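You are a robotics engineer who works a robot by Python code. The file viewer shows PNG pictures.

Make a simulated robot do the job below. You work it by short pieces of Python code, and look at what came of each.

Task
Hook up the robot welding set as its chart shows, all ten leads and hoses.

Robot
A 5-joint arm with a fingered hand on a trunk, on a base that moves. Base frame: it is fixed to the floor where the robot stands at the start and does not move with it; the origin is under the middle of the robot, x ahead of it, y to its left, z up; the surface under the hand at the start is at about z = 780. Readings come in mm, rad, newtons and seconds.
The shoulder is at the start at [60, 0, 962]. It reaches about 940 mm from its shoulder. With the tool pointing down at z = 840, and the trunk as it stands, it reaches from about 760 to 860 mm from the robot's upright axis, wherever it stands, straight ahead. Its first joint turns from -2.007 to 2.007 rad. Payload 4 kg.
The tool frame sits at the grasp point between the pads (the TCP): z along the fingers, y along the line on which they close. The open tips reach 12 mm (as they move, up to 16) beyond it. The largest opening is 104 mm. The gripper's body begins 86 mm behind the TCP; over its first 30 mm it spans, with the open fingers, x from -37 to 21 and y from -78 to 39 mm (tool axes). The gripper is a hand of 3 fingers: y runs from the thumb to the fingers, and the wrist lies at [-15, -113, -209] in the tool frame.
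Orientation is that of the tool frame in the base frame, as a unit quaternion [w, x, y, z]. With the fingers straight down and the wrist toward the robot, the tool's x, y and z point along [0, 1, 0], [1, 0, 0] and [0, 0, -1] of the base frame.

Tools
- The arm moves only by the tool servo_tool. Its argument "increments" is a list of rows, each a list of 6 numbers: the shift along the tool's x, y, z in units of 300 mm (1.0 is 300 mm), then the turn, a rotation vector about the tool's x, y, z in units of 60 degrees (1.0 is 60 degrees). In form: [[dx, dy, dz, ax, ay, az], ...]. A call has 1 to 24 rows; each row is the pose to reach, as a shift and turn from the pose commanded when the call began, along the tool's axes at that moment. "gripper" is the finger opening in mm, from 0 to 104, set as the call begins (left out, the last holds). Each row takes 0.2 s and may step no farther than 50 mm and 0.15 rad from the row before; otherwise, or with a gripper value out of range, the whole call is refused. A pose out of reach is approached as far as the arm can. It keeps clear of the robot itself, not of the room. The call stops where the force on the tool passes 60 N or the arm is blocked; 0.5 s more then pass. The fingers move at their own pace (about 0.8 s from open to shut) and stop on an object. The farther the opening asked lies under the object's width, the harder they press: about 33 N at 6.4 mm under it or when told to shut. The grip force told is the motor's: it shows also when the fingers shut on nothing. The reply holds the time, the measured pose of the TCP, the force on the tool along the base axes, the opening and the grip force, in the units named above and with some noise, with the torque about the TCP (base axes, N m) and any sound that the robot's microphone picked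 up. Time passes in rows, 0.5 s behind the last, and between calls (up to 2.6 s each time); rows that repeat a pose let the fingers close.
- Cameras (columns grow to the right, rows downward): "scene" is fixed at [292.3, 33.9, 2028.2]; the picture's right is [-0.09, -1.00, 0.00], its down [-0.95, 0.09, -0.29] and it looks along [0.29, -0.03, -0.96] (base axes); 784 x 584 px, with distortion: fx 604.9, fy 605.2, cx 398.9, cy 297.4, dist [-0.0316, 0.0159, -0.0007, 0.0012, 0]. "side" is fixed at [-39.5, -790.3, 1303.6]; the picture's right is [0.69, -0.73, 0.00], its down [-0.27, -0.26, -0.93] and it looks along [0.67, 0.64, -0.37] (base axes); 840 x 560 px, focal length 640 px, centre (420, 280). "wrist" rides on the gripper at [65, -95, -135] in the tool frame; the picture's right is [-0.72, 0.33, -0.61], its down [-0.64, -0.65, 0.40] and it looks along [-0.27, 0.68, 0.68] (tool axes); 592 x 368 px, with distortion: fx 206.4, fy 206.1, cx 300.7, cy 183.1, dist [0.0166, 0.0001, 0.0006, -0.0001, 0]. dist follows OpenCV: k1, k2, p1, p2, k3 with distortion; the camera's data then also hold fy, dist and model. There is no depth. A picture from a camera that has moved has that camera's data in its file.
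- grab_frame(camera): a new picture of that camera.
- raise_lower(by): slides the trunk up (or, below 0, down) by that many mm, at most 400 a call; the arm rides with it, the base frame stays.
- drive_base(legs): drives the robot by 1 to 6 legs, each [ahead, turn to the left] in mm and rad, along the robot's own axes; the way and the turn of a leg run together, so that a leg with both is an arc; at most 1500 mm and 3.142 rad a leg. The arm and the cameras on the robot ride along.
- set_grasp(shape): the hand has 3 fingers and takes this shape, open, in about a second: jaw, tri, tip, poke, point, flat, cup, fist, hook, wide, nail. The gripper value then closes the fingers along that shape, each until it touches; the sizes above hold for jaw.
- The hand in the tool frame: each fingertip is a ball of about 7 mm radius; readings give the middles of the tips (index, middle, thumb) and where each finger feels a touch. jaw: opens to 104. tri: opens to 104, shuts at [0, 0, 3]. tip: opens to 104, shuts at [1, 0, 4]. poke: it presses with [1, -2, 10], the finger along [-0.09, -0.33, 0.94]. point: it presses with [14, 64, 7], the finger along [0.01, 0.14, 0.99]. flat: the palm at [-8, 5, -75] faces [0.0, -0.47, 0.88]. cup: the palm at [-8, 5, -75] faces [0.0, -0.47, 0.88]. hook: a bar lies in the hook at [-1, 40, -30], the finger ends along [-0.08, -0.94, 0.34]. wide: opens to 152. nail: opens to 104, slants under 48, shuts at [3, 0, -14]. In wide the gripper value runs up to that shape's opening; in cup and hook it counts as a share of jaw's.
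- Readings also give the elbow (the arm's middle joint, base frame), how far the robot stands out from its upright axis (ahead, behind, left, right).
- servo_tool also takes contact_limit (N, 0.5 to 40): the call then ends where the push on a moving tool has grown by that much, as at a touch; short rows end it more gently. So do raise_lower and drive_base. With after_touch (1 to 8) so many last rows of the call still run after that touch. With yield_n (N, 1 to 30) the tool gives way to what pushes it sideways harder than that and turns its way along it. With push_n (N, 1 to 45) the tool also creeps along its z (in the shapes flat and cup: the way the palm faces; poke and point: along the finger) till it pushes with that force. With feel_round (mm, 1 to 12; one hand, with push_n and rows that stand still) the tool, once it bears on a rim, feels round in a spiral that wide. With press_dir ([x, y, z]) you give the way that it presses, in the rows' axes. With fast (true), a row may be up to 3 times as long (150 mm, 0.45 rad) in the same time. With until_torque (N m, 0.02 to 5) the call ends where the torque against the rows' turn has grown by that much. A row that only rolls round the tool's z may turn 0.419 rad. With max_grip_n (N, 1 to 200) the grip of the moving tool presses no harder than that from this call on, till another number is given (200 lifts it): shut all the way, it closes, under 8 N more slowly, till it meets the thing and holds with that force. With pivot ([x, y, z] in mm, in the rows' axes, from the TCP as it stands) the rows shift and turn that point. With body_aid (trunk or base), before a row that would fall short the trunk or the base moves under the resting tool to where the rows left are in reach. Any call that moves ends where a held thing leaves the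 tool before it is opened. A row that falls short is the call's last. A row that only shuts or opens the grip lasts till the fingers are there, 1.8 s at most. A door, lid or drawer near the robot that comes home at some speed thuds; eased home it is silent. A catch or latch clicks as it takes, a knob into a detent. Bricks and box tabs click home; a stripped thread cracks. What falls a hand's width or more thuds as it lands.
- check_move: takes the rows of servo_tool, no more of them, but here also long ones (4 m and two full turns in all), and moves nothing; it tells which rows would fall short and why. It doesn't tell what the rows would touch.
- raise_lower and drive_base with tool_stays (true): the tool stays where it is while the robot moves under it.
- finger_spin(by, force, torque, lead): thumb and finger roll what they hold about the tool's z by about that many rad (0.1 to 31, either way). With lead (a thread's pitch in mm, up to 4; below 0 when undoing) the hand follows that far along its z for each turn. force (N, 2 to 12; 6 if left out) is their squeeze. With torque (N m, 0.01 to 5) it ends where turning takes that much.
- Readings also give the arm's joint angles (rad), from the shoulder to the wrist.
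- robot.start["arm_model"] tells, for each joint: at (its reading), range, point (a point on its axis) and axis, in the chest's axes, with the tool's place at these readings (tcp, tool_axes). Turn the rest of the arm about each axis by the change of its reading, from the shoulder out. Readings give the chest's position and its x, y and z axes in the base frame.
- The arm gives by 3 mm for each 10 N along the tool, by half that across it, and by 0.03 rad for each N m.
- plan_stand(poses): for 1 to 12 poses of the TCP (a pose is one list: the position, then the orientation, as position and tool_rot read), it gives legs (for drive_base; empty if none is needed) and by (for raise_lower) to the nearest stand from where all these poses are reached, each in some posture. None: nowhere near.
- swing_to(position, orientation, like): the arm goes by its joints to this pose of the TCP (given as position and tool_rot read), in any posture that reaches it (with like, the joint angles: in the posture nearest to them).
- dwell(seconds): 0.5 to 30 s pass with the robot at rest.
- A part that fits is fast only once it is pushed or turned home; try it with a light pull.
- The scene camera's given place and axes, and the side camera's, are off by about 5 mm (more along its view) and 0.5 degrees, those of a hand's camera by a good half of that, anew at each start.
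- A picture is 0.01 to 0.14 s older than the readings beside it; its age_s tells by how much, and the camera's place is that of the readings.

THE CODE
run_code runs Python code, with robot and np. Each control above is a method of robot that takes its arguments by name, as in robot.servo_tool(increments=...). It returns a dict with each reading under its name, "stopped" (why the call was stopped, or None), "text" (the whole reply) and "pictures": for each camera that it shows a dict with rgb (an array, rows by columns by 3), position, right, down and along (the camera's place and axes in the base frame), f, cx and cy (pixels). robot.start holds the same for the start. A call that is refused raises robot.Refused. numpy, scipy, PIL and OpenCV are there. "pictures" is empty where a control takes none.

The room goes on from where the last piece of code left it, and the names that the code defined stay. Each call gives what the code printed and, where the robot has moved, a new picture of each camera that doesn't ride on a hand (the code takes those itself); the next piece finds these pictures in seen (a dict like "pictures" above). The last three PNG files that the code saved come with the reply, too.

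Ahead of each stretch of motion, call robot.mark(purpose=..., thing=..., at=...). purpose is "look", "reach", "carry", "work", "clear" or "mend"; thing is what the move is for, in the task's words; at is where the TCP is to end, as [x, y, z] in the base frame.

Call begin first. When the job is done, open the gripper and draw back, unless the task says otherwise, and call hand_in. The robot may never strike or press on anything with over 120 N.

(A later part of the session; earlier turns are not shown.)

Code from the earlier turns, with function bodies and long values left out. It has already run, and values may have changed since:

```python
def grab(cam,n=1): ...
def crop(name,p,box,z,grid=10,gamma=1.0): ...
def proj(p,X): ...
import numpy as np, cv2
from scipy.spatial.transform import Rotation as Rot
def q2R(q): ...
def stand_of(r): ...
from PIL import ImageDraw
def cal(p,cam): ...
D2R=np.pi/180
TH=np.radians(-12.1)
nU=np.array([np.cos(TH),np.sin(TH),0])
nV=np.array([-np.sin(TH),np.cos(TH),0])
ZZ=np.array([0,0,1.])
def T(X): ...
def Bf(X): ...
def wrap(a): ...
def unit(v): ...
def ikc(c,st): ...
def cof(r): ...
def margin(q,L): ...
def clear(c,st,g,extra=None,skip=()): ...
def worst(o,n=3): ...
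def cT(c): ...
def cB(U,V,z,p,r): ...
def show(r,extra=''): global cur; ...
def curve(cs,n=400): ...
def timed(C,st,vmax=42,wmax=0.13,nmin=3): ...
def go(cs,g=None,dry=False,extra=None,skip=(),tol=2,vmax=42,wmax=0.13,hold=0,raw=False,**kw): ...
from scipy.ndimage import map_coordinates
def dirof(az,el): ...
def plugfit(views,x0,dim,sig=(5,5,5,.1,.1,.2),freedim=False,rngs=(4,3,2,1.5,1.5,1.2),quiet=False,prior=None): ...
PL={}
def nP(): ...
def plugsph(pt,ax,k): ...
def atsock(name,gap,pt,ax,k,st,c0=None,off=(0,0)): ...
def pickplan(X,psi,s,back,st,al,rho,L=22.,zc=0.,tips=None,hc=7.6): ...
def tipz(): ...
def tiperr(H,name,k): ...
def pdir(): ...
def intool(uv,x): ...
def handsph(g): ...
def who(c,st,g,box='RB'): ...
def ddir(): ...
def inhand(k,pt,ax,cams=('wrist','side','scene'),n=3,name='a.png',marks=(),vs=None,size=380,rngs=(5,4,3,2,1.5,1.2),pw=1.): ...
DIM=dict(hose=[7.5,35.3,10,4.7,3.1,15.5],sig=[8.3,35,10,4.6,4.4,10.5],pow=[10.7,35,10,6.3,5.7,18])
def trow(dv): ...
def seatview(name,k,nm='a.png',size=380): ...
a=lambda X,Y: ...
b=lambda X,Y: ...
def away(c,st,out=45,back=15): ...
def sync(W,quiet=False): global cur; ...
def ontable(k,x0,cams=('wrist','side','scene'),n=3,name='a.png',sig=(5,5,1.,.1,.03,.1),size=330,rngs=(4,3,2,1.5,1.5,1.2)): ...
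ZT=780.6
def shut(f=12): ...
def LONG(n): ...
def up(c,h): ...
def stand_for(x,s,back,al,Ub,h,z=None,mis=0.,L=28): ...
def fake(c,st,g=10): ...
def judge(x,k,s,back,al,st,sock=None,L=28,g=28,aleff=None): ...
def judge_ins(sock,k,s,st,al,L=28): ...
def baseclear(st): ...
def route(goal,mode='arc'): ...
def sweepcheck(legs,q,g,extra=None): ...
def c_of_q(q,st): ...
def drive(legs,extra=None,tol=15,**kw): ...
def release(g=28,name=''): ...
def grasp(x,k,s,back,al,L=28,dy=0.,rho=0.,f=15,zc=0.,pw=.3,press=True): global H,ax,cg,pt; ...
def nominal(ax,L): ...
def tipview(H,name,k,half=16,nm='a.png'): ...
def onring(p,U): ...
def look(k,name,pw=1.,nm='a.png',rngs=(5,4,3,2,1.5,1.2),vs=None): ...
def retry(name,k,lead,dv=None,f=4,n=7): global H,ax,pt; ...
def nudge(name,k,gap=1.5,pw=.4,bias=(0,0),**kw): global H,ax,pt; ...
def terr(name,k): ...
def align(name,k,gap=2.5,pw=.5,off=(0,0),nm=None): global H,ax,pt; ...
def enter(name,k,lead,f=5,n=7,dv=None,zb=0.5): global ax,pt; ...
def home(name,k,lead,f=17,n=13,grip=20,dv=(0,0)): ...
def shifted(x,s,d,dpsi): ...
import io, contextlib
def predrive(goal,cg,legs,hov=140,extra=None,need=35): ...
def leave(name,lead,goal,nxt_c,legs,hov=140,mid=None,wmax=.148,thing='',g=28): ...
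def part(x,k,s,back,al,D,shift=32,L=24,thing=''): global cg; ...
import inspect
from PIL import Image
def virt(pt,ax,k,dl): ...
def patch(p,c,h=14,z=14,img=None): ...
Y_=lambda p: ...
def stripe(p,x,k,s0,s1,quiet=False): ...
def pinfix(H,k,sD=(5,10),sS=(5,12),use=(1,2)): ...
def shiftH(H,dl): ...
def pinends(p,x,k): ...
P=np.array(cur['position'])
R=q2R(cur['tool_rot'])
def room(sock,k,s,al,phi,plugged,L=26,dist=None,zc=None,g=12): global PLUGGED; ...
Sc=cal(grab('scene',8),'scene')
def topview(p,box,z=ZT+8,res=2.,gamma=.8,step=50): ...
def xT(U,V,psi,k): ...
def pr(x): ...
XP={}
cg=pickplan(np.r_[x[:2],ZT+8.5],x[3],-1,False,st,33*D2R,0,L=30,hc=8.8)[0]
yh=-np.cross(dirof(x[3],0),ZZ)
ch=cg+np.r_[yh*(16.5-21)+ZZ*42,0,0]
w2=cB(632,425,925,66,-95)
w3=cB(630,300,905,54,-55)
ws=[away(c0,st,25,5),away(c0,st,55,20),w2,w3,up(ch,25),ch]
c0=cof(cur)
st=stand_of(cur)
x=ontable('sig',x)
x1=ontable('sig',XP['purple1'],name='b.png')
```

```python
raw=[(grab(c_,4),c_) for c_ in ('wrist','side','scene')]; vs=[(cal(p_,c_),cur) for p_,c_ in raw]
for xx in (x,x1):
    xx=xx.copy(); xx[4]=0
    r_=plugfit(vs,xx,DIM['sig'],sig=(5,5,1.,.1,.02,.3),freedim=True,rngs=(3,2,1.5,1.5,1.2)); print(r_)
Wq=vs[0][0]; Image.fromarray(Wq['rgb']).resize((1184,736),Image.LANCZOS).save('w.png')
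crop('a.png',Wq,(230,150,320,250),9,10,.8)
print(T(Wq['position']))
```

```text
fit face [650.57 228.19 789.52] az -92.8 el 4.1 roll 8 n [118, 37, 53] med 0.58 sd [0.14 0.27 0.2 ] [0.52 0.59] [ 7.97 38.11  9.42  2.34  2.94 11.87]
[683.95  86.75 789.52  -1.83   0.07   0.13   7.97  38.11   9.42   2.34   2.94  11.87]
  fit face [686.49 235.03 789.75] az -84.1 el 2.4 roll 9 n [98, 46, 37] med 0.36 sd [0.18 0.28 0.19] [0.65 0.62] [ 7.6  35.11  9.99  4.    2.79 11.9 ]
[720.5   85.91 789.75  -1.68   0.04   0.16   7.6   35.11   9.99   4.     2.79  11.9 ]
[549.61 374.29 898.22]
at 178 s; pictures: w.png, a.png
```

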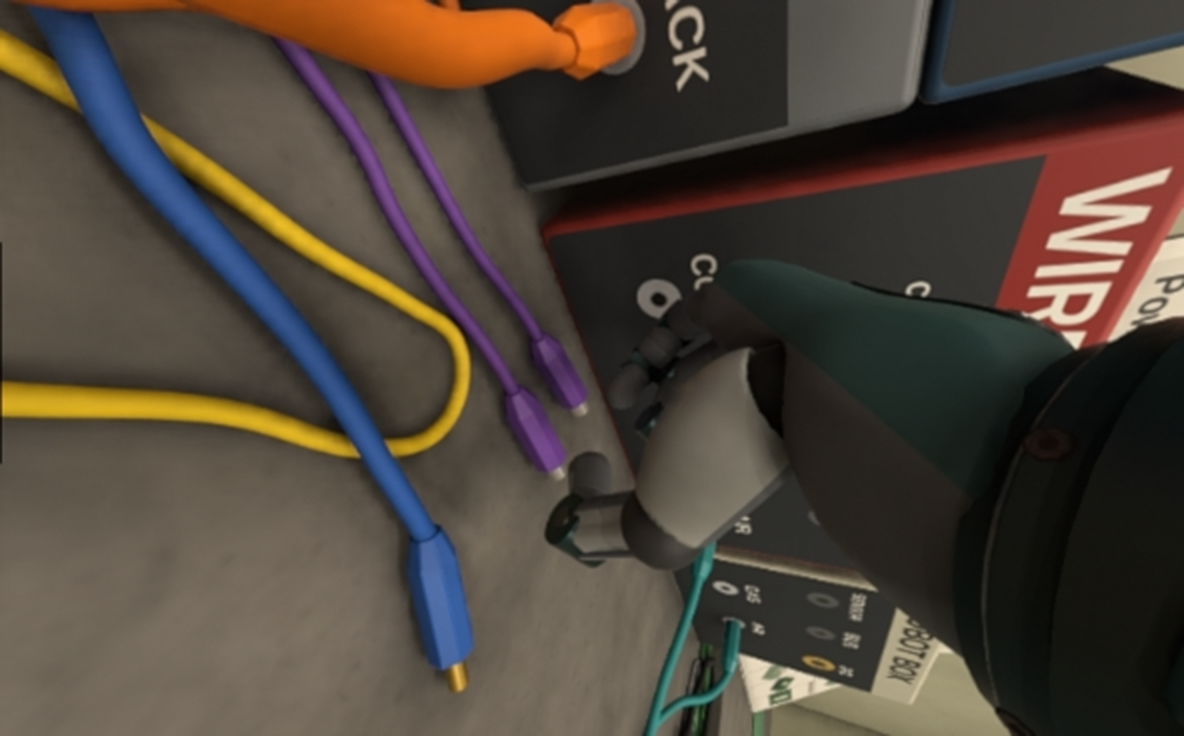

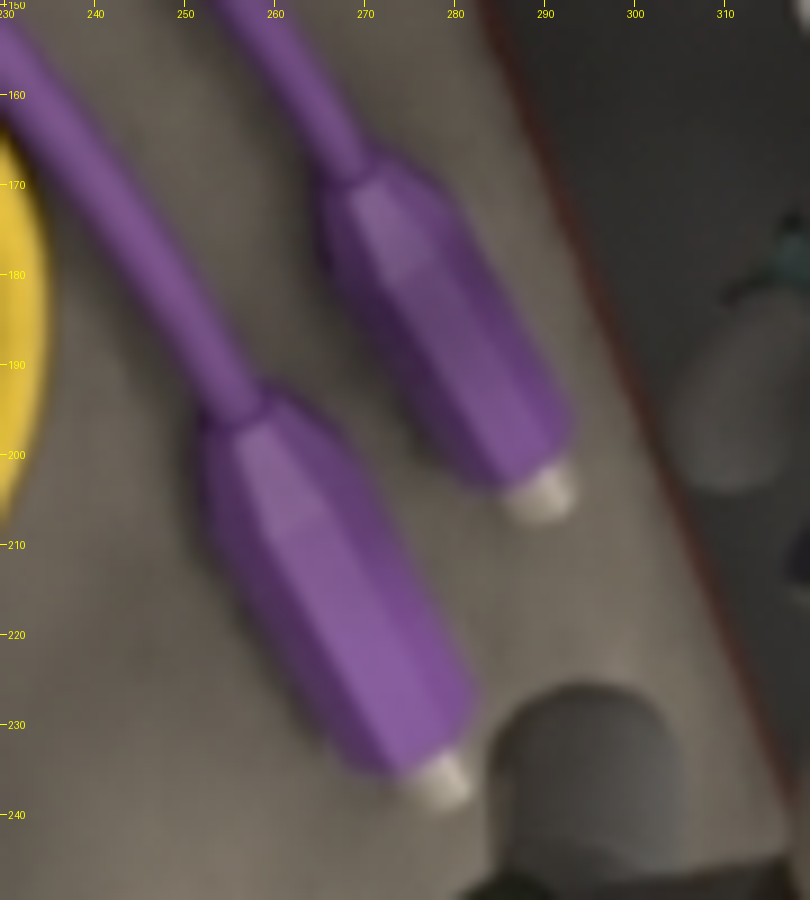

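```python
DIM['sig']=[8.0,36,10,3.2,4.0,11.8]
x=np.r_[Bf([650.7,228.2,ZT+8.3]),-92.5*D2R+TH,0,.14]
xg=part(x,'sig',-1,False,33,31.5,shift=31,L=30,thing='purple plug away from its twin')
Sc=cal(grab('scene',6),'scene'); topview(Sc,(500,740,150,400),res=3).save('b.png')
x=ontable('sig',xg,sig=(8,8,1,.25,.03,.3),rngs=(6,4,3,2,1.5,1.2)); print(pr(x))
```

```text
rows 2 clear [('tips', 18.3), ('table', 19.0), ('WF', 23.1), ('PS', 41.2)] margin 0.35
t 178.7 stop None c [647.   247.93 794.1   42.14 -46.9 ] st [  -9.49  661.1    56.68 1062.3 ] F [ 0.05 -0.71 -0.1 ] g 27.4 0.1 
    joints allow a turn about the tool's z of : [0.0, 0.0]
   err [-0.02 -1.04 -0.54  0.09  0.28]
t 180.3 stop None c [647.74 248.3  790.3   42.06 -46.99] st [  -9.51  661.2    56.68 1062.3 ] F [-0.38 -0.59 -0.2 ] g 27.4 0.0 
    mean force : [0.16, -0.1, 0.02]
    joints allow a turn about the tool's z of : [0.0, 0.0]
[18.93 20.95]
rows 8 clear [('tips', 10.0), ('table', 10.6), ('WF', 22.4), ('PS', 40.9)] margin 0.32
t 182.2 stop None c [618.11 249.61 788.9   41.95 -47.25] st [  -9.77  661.45   56.68 1062.4 ] F [ 0.82 -0.03  4.  ] g 28.6 0.0 
    touch : [[5.9, 17.0, -6.9], None, [3.6, -28.9, -9.5]]
    joints allow a turn about the tool's z of : [0.0, 0.0]
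   err [-0.66  0.05  2.6  -0.11 -0.26]
[19.86 19.52]
  fit face [613.9  238.06 789.55] az -117.7 el -0.6 roll 18 n [101, 31, 43] med 0.67 sd [0.19 0.18 0.16] [0.67 0.41] 
  sync [ 0.6   0.65 -0.64]
[ 613.9  238.1  789.6 -117.7   -0.6   18. ]
at 182 s; pictures: scene, side, b.png, a.png
```

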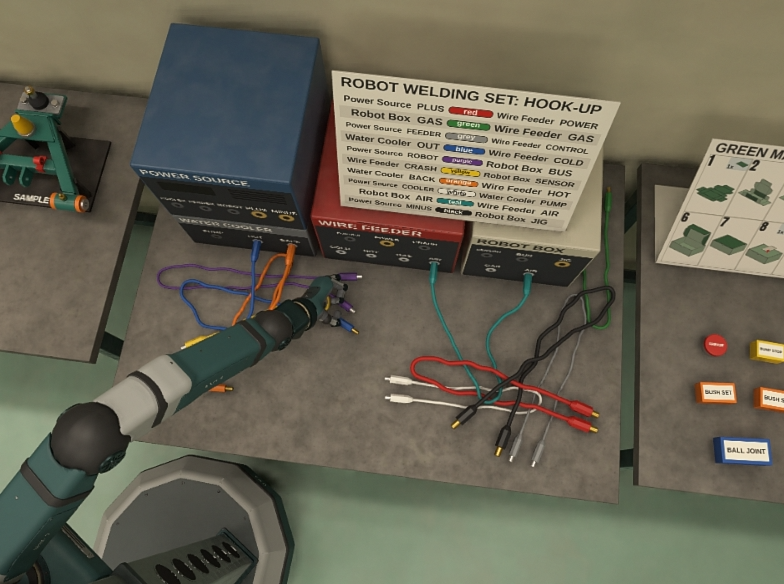

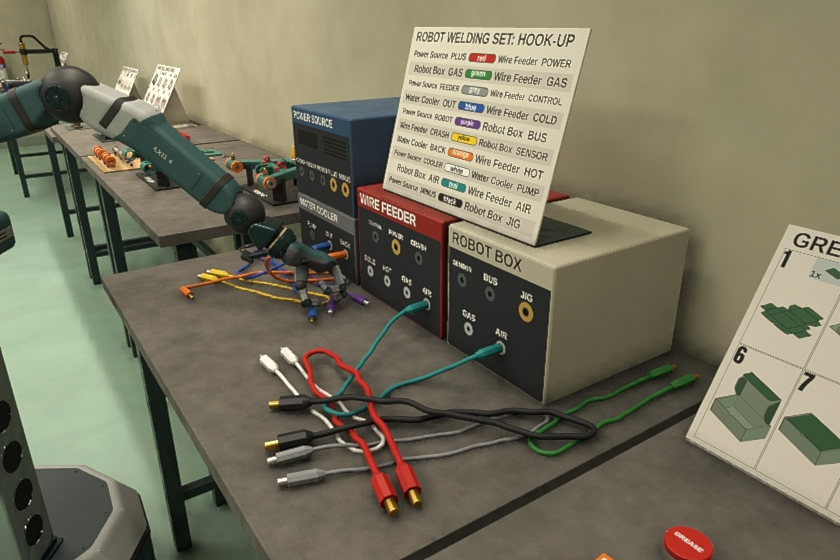

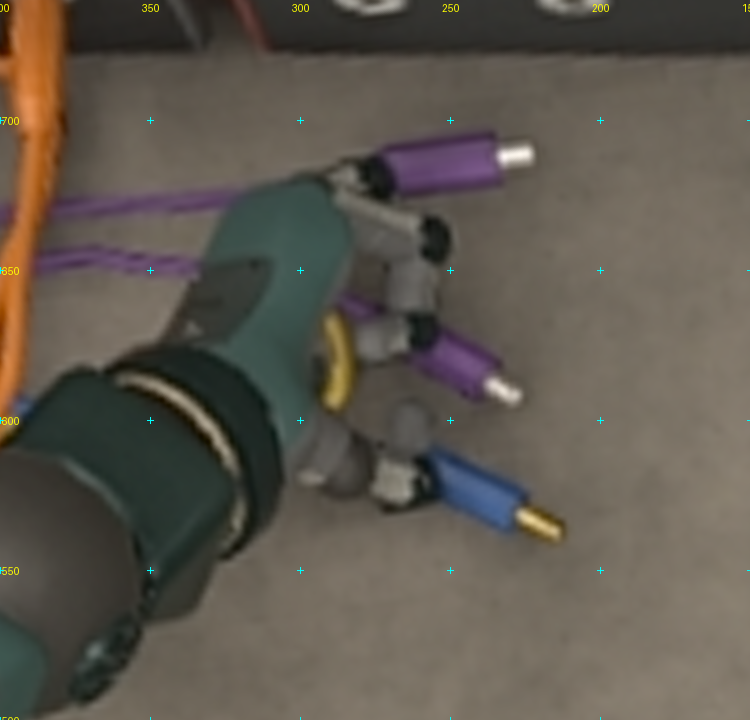

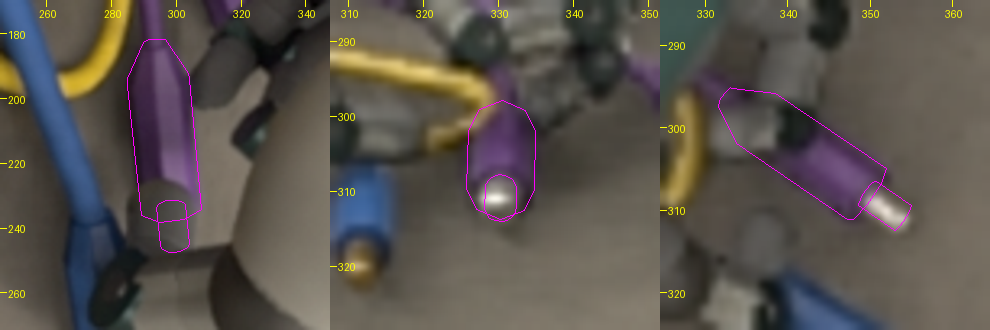

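```python
st=stand_of(cur); c0=cof(cur); xb=XP['blue1']
cb=pickplan(np.r_[xb[:2],ZT+7.5],xb[3],-1,False,st,20*D2R,0,L=28,hc=8.8)[0]
yh=-np.cross(dirof(xb[3],0),ZZ); y0=17.5-21.5
at=lambda y,z:cb+np.r_[yh*y+ZZ*(z-8.8),0,0]
cg=pickplan(np.r_[x[:2],ZT+8.3],x[3],-1,False,st,12*D2R,0,L=25,hc=8.8)
print('mis',np.degrees(cg[1])); cg=cg[0]
cs=[up(c0,7),up(c0,9)*.6+at(y0,28)*.4,up(c0,9)*.2+at(y0,28)*.8,at(y0,25),at(y0,18.5),at(y0-3,17),at(y0-10,16.5),at(y0-20,14.5),at(y0-31,11.5),at(y0-40,11),at(y0-39,20),at(y0-28,29)]
cs+=[at(y0-28,29)*(1-t)+up(cg,21)*t for t in(.3,.65,.92)]+[up(cg,18)]
robot.mark(purpose='work',thing='blue plug out of the way of the purple plug',at=at(y0-40,11)[:3].tolist())
go(cs[:11],raw=True,tol=-2)
robot.mark(purpose='reach',thing='purple lead plug',at=cg[:3].tolist())
go(cs[11:],raw=True,tol=-2); print(tipz())
Sc=cal(grab('scene',6),'scene'); topview(Sc,(480,740,150,400),res=3).save('b.png')
x=ontable('sig',x,sig=(8,8,1,.25,.03,.3),rngs=(5,4,3,2,1.5,1.2)); print(pr(x))
```

```text
mis 5.708642156461628
rows 11 clear [('tips', 4.0), ('table', 4.9), ('WF', 50.3), ('WC_BACK', 53.2)] margin 0.26
t 184.9 stop None c [540.64 264.61 786.2   48.36 -31.36] st [  -9.51  661.2    56.68 1062.3 ] F [ 0.63 -0.07  0.1 ] g 29.0 0.1 
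    joints allow a turn about the tool's z of : [0.0, 0.0]
   err [-0.91 -0.84 -1.3  -0.27 -0.2 ]
rows 5 clear [('tips', 19.8), ('table', 20.7), ('WF', 42.2), ('PS', 71.6)] margin 0.27
t 186.3 stop None c [624.64 255.41 792.6   51.58 -19.31] st [  -9.63  661.27   56.68 1062.3 ] F [0.15 0.24 0.1 ] g 29.0 0.0 
    joints allow a turn about the tool's z of : [0.0, 0.0]
   err [ 0.66 -0.32 -0.89  0.21  0.14]
[25.04 25.76]
  fit face [610.23 238.72 802.54] az -125.2 el 1.3 roll 26 n [34, 20, 0] med 0.56 sd [0.38 0.32 0.52] [0.86 1.06] 
  sync [ 0.1  -0.1  -1.41]
[ 610.2  238.7  802.5 -125.2    1.3   25.9]
at 186 s; pictures: scene, side, b.png, a.png
```

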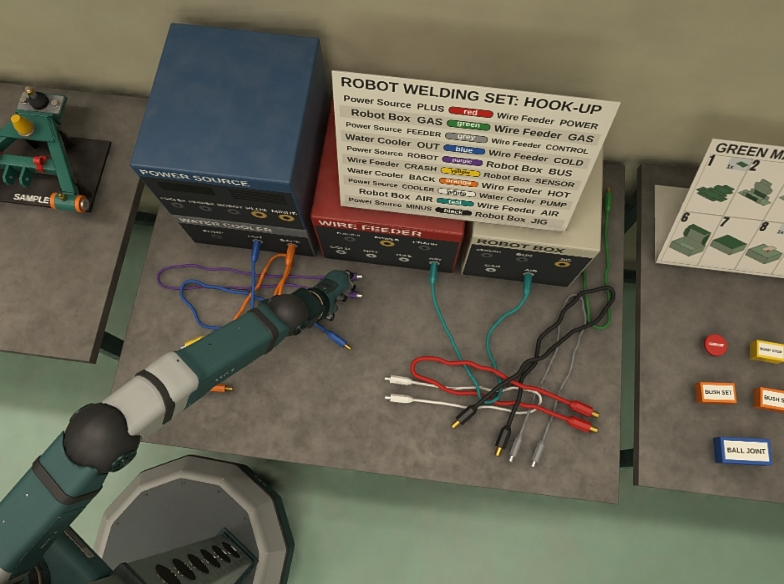

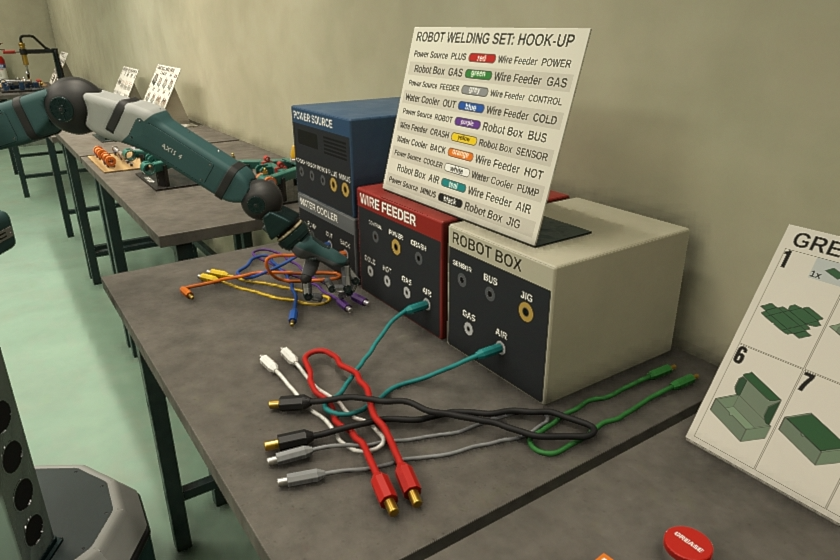

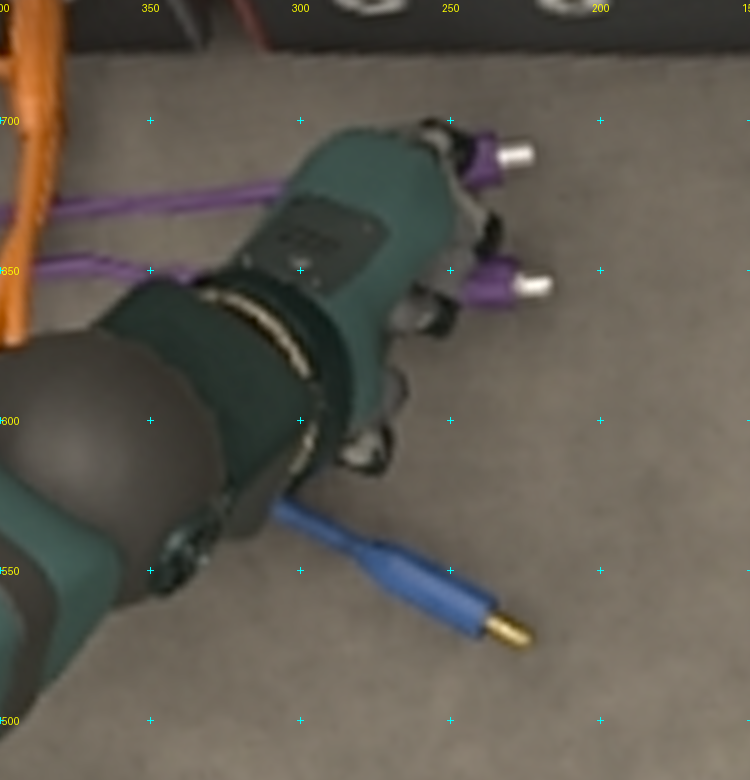

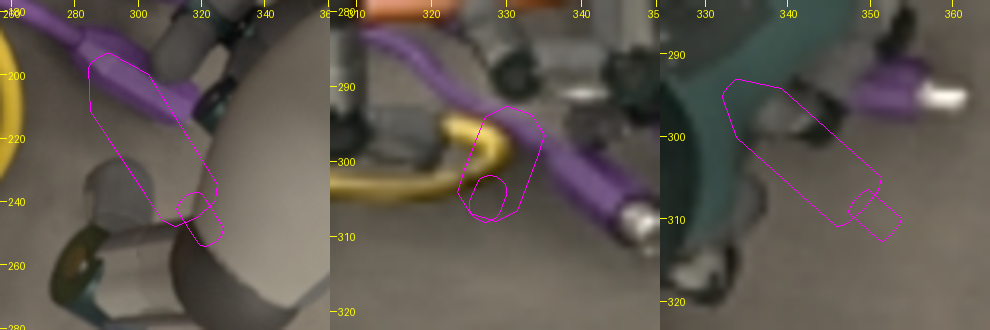

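```python
x=ontable('sig',xT(645,228,-86,'sig'),sig=(4,4,1,.1,.03,.3),rngs=(4,3,2,1.5,1.2)); print(pr(x))
st=stand_of(cur)
for al_ in (20,25,30): judge(x,'sig',-1,False,al_,st,L=25)
```

```text
fit face [645.08 228.93 788.84] az -93.1 el 0.3 roll -7 n [70, 29, 25] med 0.68 sd [0.18 0.28 0.32] [0.44 0.67] 
  sync [0. 0. 0.]
[645.1 228.9 788.8 -93.1   0.3  -7. ]
st [  -9.63  661.27   56.68 1062.3 ] pick mis -8.8 phi -36 reach 654 marg 0.33 [('WF', 20.6), ('PS', 50.6)] q7 -31
st [  -9.63  661.27   56.68 1062.3 ] pick mis -3.6 phi -36 reach 648 marg 0.34 [('WF', 21.2), ('PS', 46.4)] q7 -38
st [  -9.63  661.27   56.68 1062.3 ] pick mis 0.9 phi -36 reach 640 marg 0.34 [('WF', 22.2), ('PS', 43.9)] q7 -44
at 186 s; pictures: a.png
```

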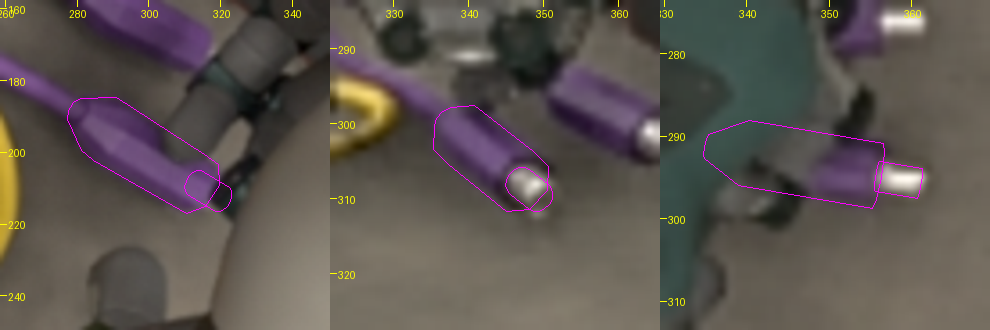

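```python
st=stand_of(cur); c0=cof(cur)
xg=xT(619,232,-100,'sig')
cg,e,pt,ax,hz=pickplan(np.r_[xg[:2],ZT+8],xg[3],-1,False,st,22*D2R,0,L=25,hc=8.8); print('mis',np.degrees(e),cT(cg))
at=lambda u,z:cg+np.r_[nU*u+ZZ*(z-8.8),0,0]
cs=[c0*.45+at(20,28)*.55+np.r_[0,0,2,0,0],at(20,26.5),at(20,20),at(18,18),at(13,17.5),at(7,16.5),at(2,14),at(-1,11.3)]
robot.mark(purpose='reach',thing='purple lead plug',at=cg[:3].tolist())
go(cs,raw=True,tol=-2); print(tipz())
show(robot.servo_tool(increments=[[0]*6]*4,push_n=3,press_dir=ddir())); print(tipz())
x=ontable('sig',xg,sig=(8,8,1,.25,.03,.3),rngs=(6,4,3,2,1.5,1.2)); print(pr(x))
P=np.array(cur['position']); R=q2R(cur['tool_rot']); print(R.T@(x[:3]-P),R.T@dirof(*x[3:5]))
```

```text
mis -0.6682252706934984 [622.28 249.61 776.54  47.77 -33.87]
rows 8 clear [('tips', 4.3), ('table', 5.1), ('WF', 23.6), ('PS', 49.4)] margin 0.32
Traceback (most recent call last):
  File "code104", line 7, in <module>
    go(cs,raw=True,tol=-2); print(tipz())
    ~~^^^^^^^^^^^^^^^^^^^^
Refused: row 1 steps farther than a row can; nothing moved
at 186 s; pictures: scene, side
```

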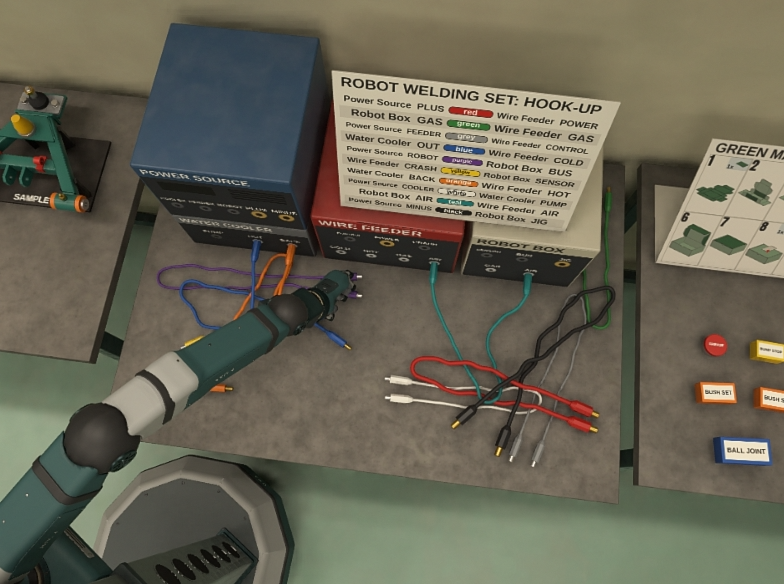

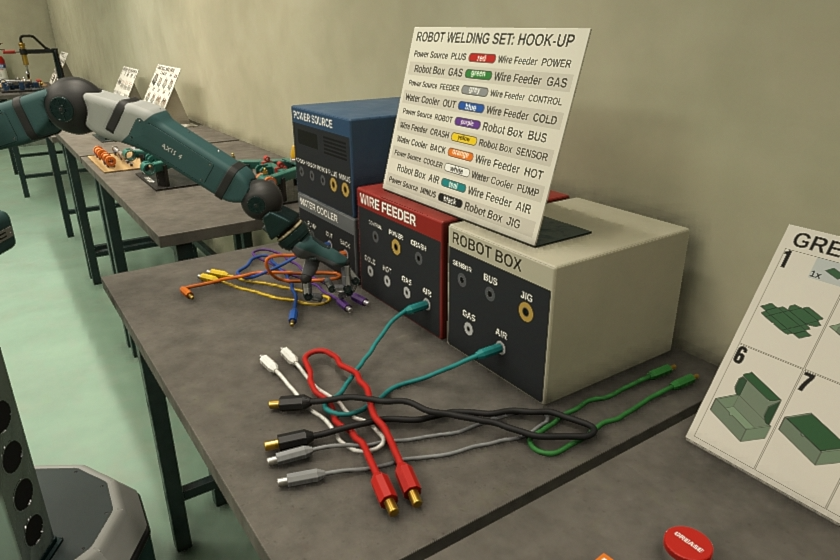

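```python
cs=[c0*.7+at(20,28)*.3+np.r_[0,0,2,0,0],c0*.3+at(20,28)*.7+np.r_[0,0,1,0,0]]+cs[1:]
go(cs,raw=True,tol=-2); print(tipz())
show(robot.servo_tool(increments=[[0]*6]*4,push_n=3,press_dir=ddir())); print(tipz())
x=ontable('sig',xg,sig=(8,8,1,.25,.03,.3),rngs=(6,4,3,2,1.5,1.2)); print(pr(x))
P=np.array(cur['position']); R=q2R(cur['tool_rot']); print(R.T@(x[:3]-P),R.T@dirof(*x[3:5]))
```

```text
rows 9 clear [('tips', 4.3), ('table', 5.1), ('WF', 23.6), ('PS', 49.4)] margin 0.32
t 188.5 stop None c [621.8  251.02 782.3   47.75 -33.91] st [  -9.51  661.2    56.68 1062.3 ] F [1.17 0.25 0.2 ] g 28.4 0.1 
    touch : [[3.7, 16.2, -12.3], None, None]
    joints allow a turn about the tool's z of : [0.0, 0.0]
   err [ 0.52  1.4   3.26 -0.03 -0.03]
[12.78 14.29]
t 189.7 stop None c [621.8  251.02 776.8   47.75 -33.91] st [  -9.51  661.2    56.68 1062.3 ] F [0.59 0.13 0.  ] g 27.8 0.0 
    mean force : [0.11, 0.04, 0.26]
    joints allow a turn about the tool's z of : [0.0, 0.0]
[7.   8.79]
  fit face [621.36 234.86 786.04] az -108.8 el -4.9 roll -8 n [86, 28, 34] med 0.61 sd [0.16 0.22 0.21] [0.61 0.57] 
  sync [ 1.18 -1.27 -0.69]
[ 621.4  234.9  786.  -108.8   -4.9   -7.7]
[-17.56   1.14  -3.63] [-0.88 -0.14  0.45]
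at 190 s; pictures: scene, side, a.png
```

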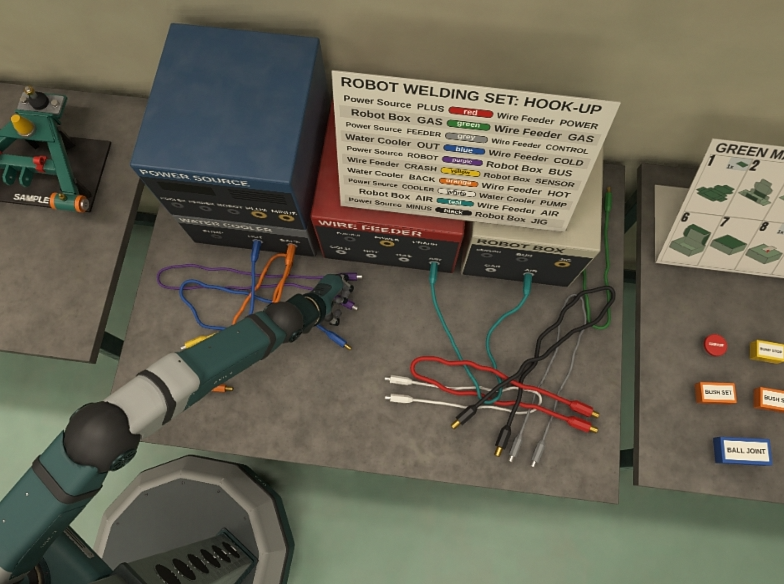

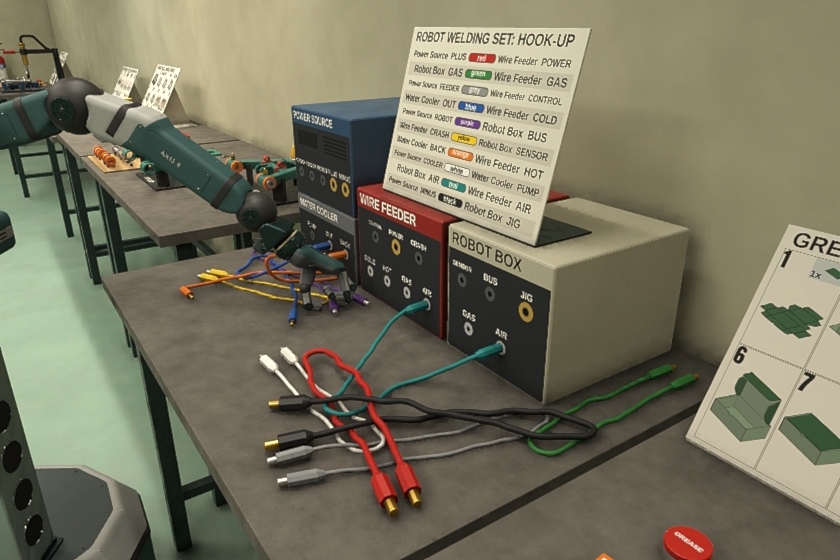

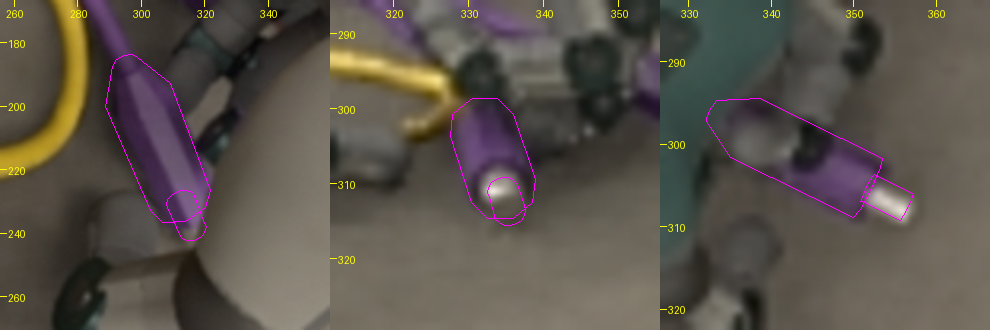

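```python
ok=shut(18); print(ok)
pt=np.array([-20.5,-3.5,-6.]); ax=unit([-.92,-.1,.38])
H=inhand('sig',pt,ax,pw=.4); pt,ax=H[0],H[1]; sync(H[3][0][0],True)
```

```text
t 191.2 stop None c [621.8  251.02 776.7   47.75 -33.91] st [  -9.51  661.2    56.68 1062.3 ] F [ 0.52 -0.5  -0.1 ] g 9.4 17.5 
    mean force : [0.29, -0.28, 0.01]
    touch : [[2.9, 6.0, -12.6], None, [0.9, -8.7, -13.0]]
    joints allow a turn about the tool's z of : [0.0, 0.0]
[[3.0, 11.2, -14.4], [-7.2, -3.9, -53.0], [2.5, -15.1, -14.9]] [8.33 8.97]
True
  fit face [614.82 242.4  790.45] az -112.2 el 4.4 roll 22 n [61, 20, 26] med 0.93 sd [0.23 0.28 0.3 ] [0.66 0.68] 
  in hand [-13.53  -6.77 -10.12] [-0.935, -0.2, 0.294] offset y,out [-1.34 -0.53] L 17.5
at 191 s; pictures: scene, side, a.png
```

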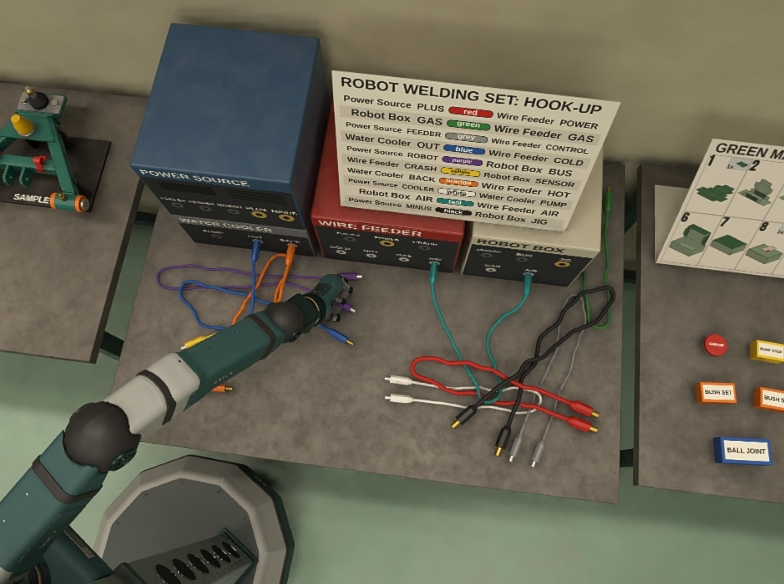

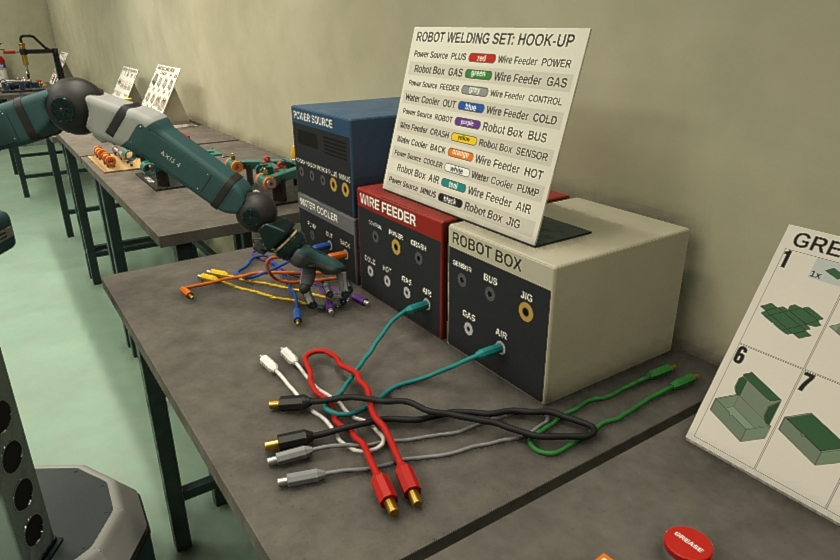

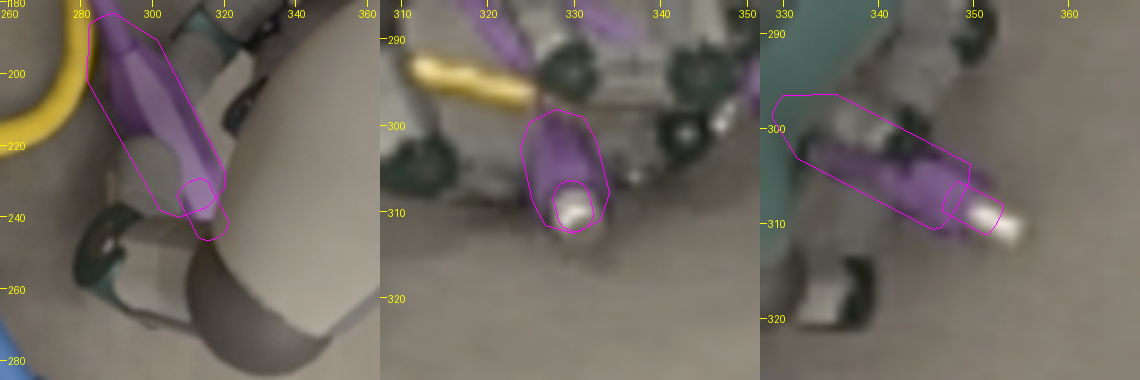

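```python
def pinch_pt():
    t=np.array(cur['fingertips']); return (t[0]+t[2])/2
def pivotrows(al2,s,back=False,n=3):
    """lean the hand about the pinch while the plug lies on the table; returns configs"""
    st=stand_of(cur); c0=cof(cur); pc=pinch_pt(); R0=ikc(c0,st)[1]; X=c0[:3]+R0@pc
    c=pickplan(X,0.,s,back,st,al2*D2R,0,L=0,hc=8.8)[0]; out=[]
    for t in np.linspace(0,1,n+1)[1:]:
        ci=c0+(c-c0)*t
        for _ in range(4): ci[:3]=X-ikc(ci,st)[1]@pc
        out.append(ci)
    return out
pc=pinch_pt(); a0=unit([-.92,-.14,.36]); ax=Rot.from_rotvec([0,16*D2R,0]).apply(a0); pt=pc+23*ax; print(pc,ax,pt)
st=stand_of(cur); pv=pivotrows(38,-1); print(cT(cof(cur)),[cT(c_) for c_ in pv])
cp=atsock('PS_ROBOT',16,pt,ax,'sig',st); print(cT(cp))
pre=pv+[up(pv[-1],l_) for l_ in (3,8,16)]
ws=[cB(610,270,880,45,-68),cB(590,370,990,54,-105),cp+np.r_[-nP()*45+ZZ*28+nV*18,0,0],cp]
Cc=timed(curve([pre[-1]]+ws),st,30,.11)
go(pre+list(Cc),raw=True,extra=plugsph(pt,ax,'sig'),tol=-1.5,dry=True)
```

```text
[  2.75  -1.95 -14.65] [-0.79 -0.14  0.6 ] [-15.35  -5.18  -0.83]
[623.08 249.77 776.    47.83 -33.87] [array([623.76, 248.74, 776.79,  44.89, -40.05]), array([624.47, 247.79, 777.69,  41.95, -46.22]), array([625.19, 246.96, 778.71,  39.  , -52.39])]
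[ 683.34  459.13  977.26   65.44 -140.64]
rows 26 clear [('table', -2.7), ('tips', 1.4), ('PS', 14.0), ('WC_BACK', 43.7)] margin 0.32
at 191 s; pictures: none, as the robot has not moved
```

```python
go(pre,raw=True,dry=True)
robot.mark(purpose='carry',thing='purple plug to Power Source ROBOT',at=cp[:3].tolist())
go(pre+list(Cc),raw=True,tol=-1.5); print(cur['fingertips'],cur['finger_force'])
H=look('sig','PS_ROBOT',pw=.5)
Wq=H[3][0][0]; Image.fromarray(Wq['rgb']).resize((1184,736),Image.LANCZOS).save('w.png')
```

```text
rows 6 clear [('tips', 1.4), ('table', 2.0), ('WC_BACK', 43.7), ('WF', 50.2)] margin 0.32
rows 26 clear [('tips', 1.4), ('table', 2.0), ('PS', 35.7), ('WC_BACK', 43.7)] margin 0.32
t 194.4 stop None c [597.98 319.65 932.8   48.95 -85.75] st [  -9.37  661.02   56.68 1062.3 ] F [ 0.64 -0.58  0.1 ] g 8.9 17.5 
    touch : [[3.6, 7.2, -14.1], None, [1.7, -9.7, -15.2]]
    joints allow a turn about the tool's z of : [0.175, -0.175]
t 197.4 stop None c [ 683.53  459.18  976.6    65.66 -140.62] st [  -9.41  661.22   56.68 1062.3 ] F [ 0.05  0.73 -0.8 ] g 8.9 17.7 
    touch : [[4.6, 7.2, -13.8], None, [1.7, -9.2, -15.2]]
    joints allow a turn about the tool's z of : [0.0, 0.0]
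   err [ 0.19  0.05 -0.66  0.22  0.02]
[[3.0, 11.2, -14.4], [-7.3, -2.9, -59.2], [3.1, -14.7, -14.9]] 17.7
  rings ['PS_PLUS', 'PS_MINUS', 'WF_CONTROL'] shift [-0.76  0.99  1.78] [-0.02 -0.06 -0.  ] res 0.19
  fit face [693.53 472.16 991.99] az 15.5 el 12.4 roll -76 n [60, 41, 39] med 0.93 sd [0.19 0.2  0.38] [0.36 0.72] 
  in hand [-19.21  -6.83  -9.46] [-0.944, -0.155, 0.293] offset y,out [-1.5  -1.61] L 23.3
  tip-socket [-18.87  10.13   8.6 ] ang [15.7  12.36]
at 198 s; pictures: scene, side, a.png, w.png
```

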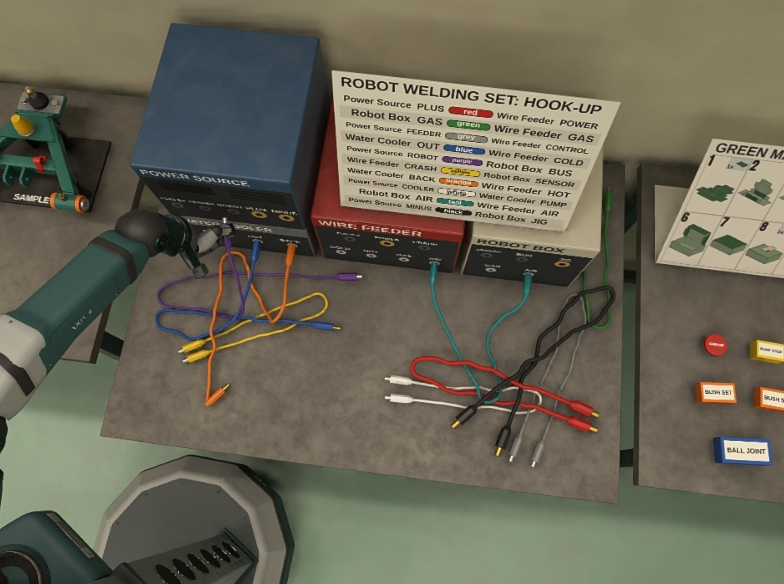

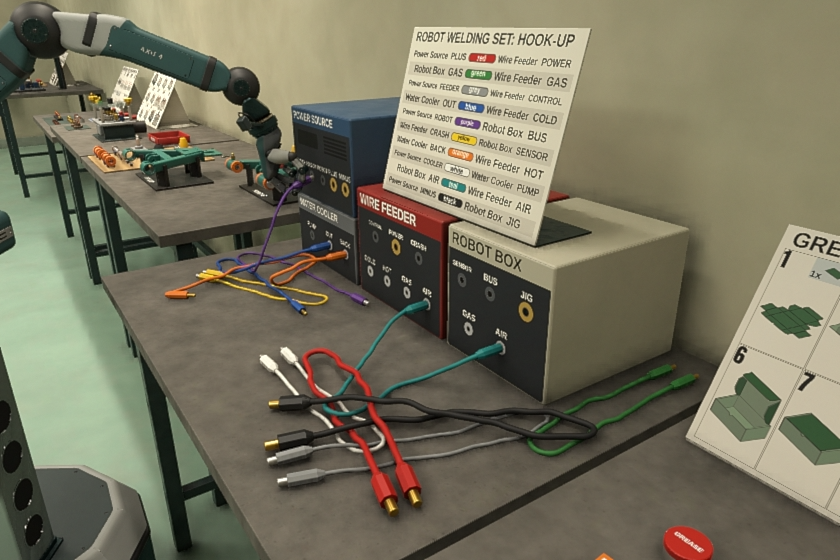

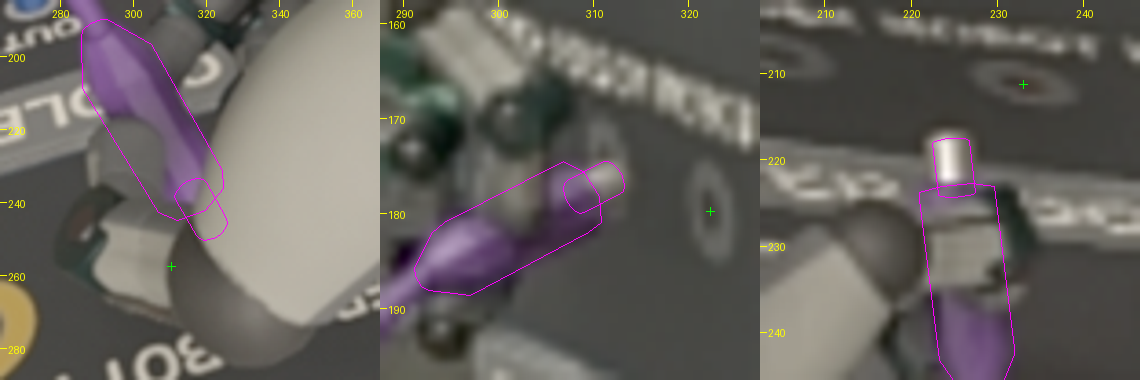

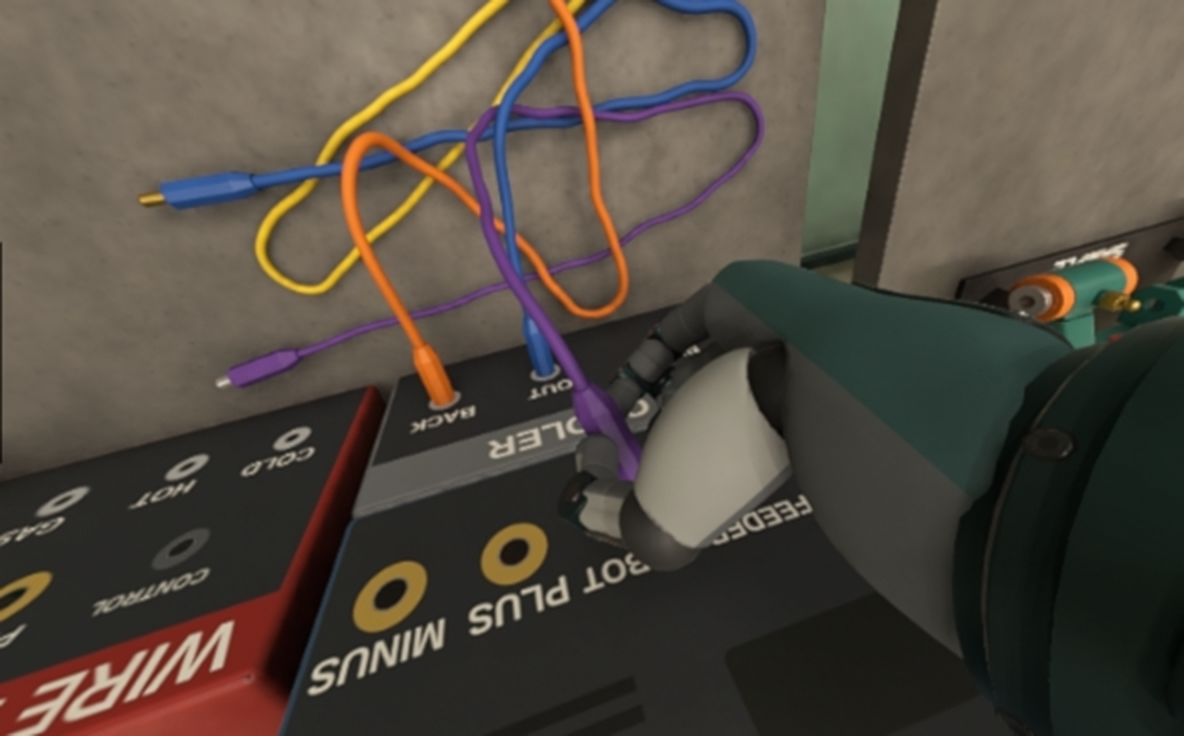

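```python
def pinend(p,x,k):
    d=dirof(x[3],x[4]); r=DIM[k][4]; l=DIM[k][5]; X0=x[:3]+d*l/2; v=unit(np.array(p['position'])-X0); n=unit(np.cross(d,v)); vp=unit(v-d*(v@d)); th=np.arctan2(ZZ@n,ZZ@vp)/2
    top=r*(vp*np.cos(th)+n*np.sin(th)); Yi=p['rgb'].astype(float)@[.299,.587,.114]; ss=np.arange(l-9,l+9,.25)
    uv=proj(p,x[:3]+top+d*ss[:,None]); y=map_coordinates(Yi,[uv[:,1],uv[:,0]],order=3); i=np.argmax(y[:44]); lo=y[i:].min(); j=i+np.argmax(y[i:]<(y[i]+lo)/2+3)
    return ss[j]-l,y[i],lo
def pinH(H,name,k,use=(1,2),along=True,quiet=False):
    l=DIM[k][5]; H2=H
    for it in range(2):
        with contextlib.redirect_stdout(io.StringIO()) if (it==0 or quiet) else contextlib.nullcontext():
            H2=shiftH(H2,pinfix(H2,k,sD=(l*.35,l*.7),sS=(l*.35,l*.8),use=use))
        if along:
            o,hi,lo=pinend(cal(*H2[3][2]),H2[2],k)
            if hi>110 and abs(o)<6: H2=shiftH(H2,dirof(*H2[2][3:5])*o)
    print('  pin total shift',T(H2[2][:3]-H[2][:3])); tiperr(H2,name,k); return H2
H2=pinH(H,'PS_ROBOT','sig'); tipview(H2,'PS_ROBOT','sig',half=28)
pt,ax=H2[0],H2[1]; st=stand_of(cur); c0=cof(cur); print(pt,ax)
for dl in (0,4,8,12):
    ptv,axv=virt(pt,ax,'sig',dl); c=atsock('PS_ROBOT',-11.8,ptv,axv,'sig',st,c0=c0)
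    print(dl,cT(c),worst(clear(c,st,12,skip=('PS_ROBOT',))[0],2),ikc(c,st)[2],margin(ikc(c,st)[0],ikc(c,st)[2]))
```

```text
stripe [-0.86 -0.35 -0.02  0.17  0.31] th -65
  stripe [-0.14 -0.08  0.01  0.08  0.15] th -13
  pin shift [-0.03 -0.05  0.18]
  pin total shift [ 0.06  1.03 -0.34]
  tip-socket [-18.82  11.16   8.26] ang [15.7  12.36]
[-19.74  -5.97  -9.86] [-0.94 -0.16  0.29]
0 [ 706.77  457.41  972.3    81.54 -125.03] [('PS', -4.8), ('WC_OUT', 115.4)] 700.0126298881593 -0.08012629888159267
4 [ 707.88  455.73  971.1    78.37 -127.91] [('PS', 4.0), ('WC_OUT', 112.0)] 686.4596282706182 0.055403717293818315
8 [ 709.12  453.99  970.09   75.24 -130.95] [('PS', 5.9), ('WC_OUT', 108.6)] 673.2356220195098 0.18764377980490166
12 [ 710.48  452.18  969.29   72.16 -134.15] [('PS', 5.7), ('WC_OUT', 105.2)] 660.4282855261613 0.3157171447383871
at 198 s; pictures: a.png
```

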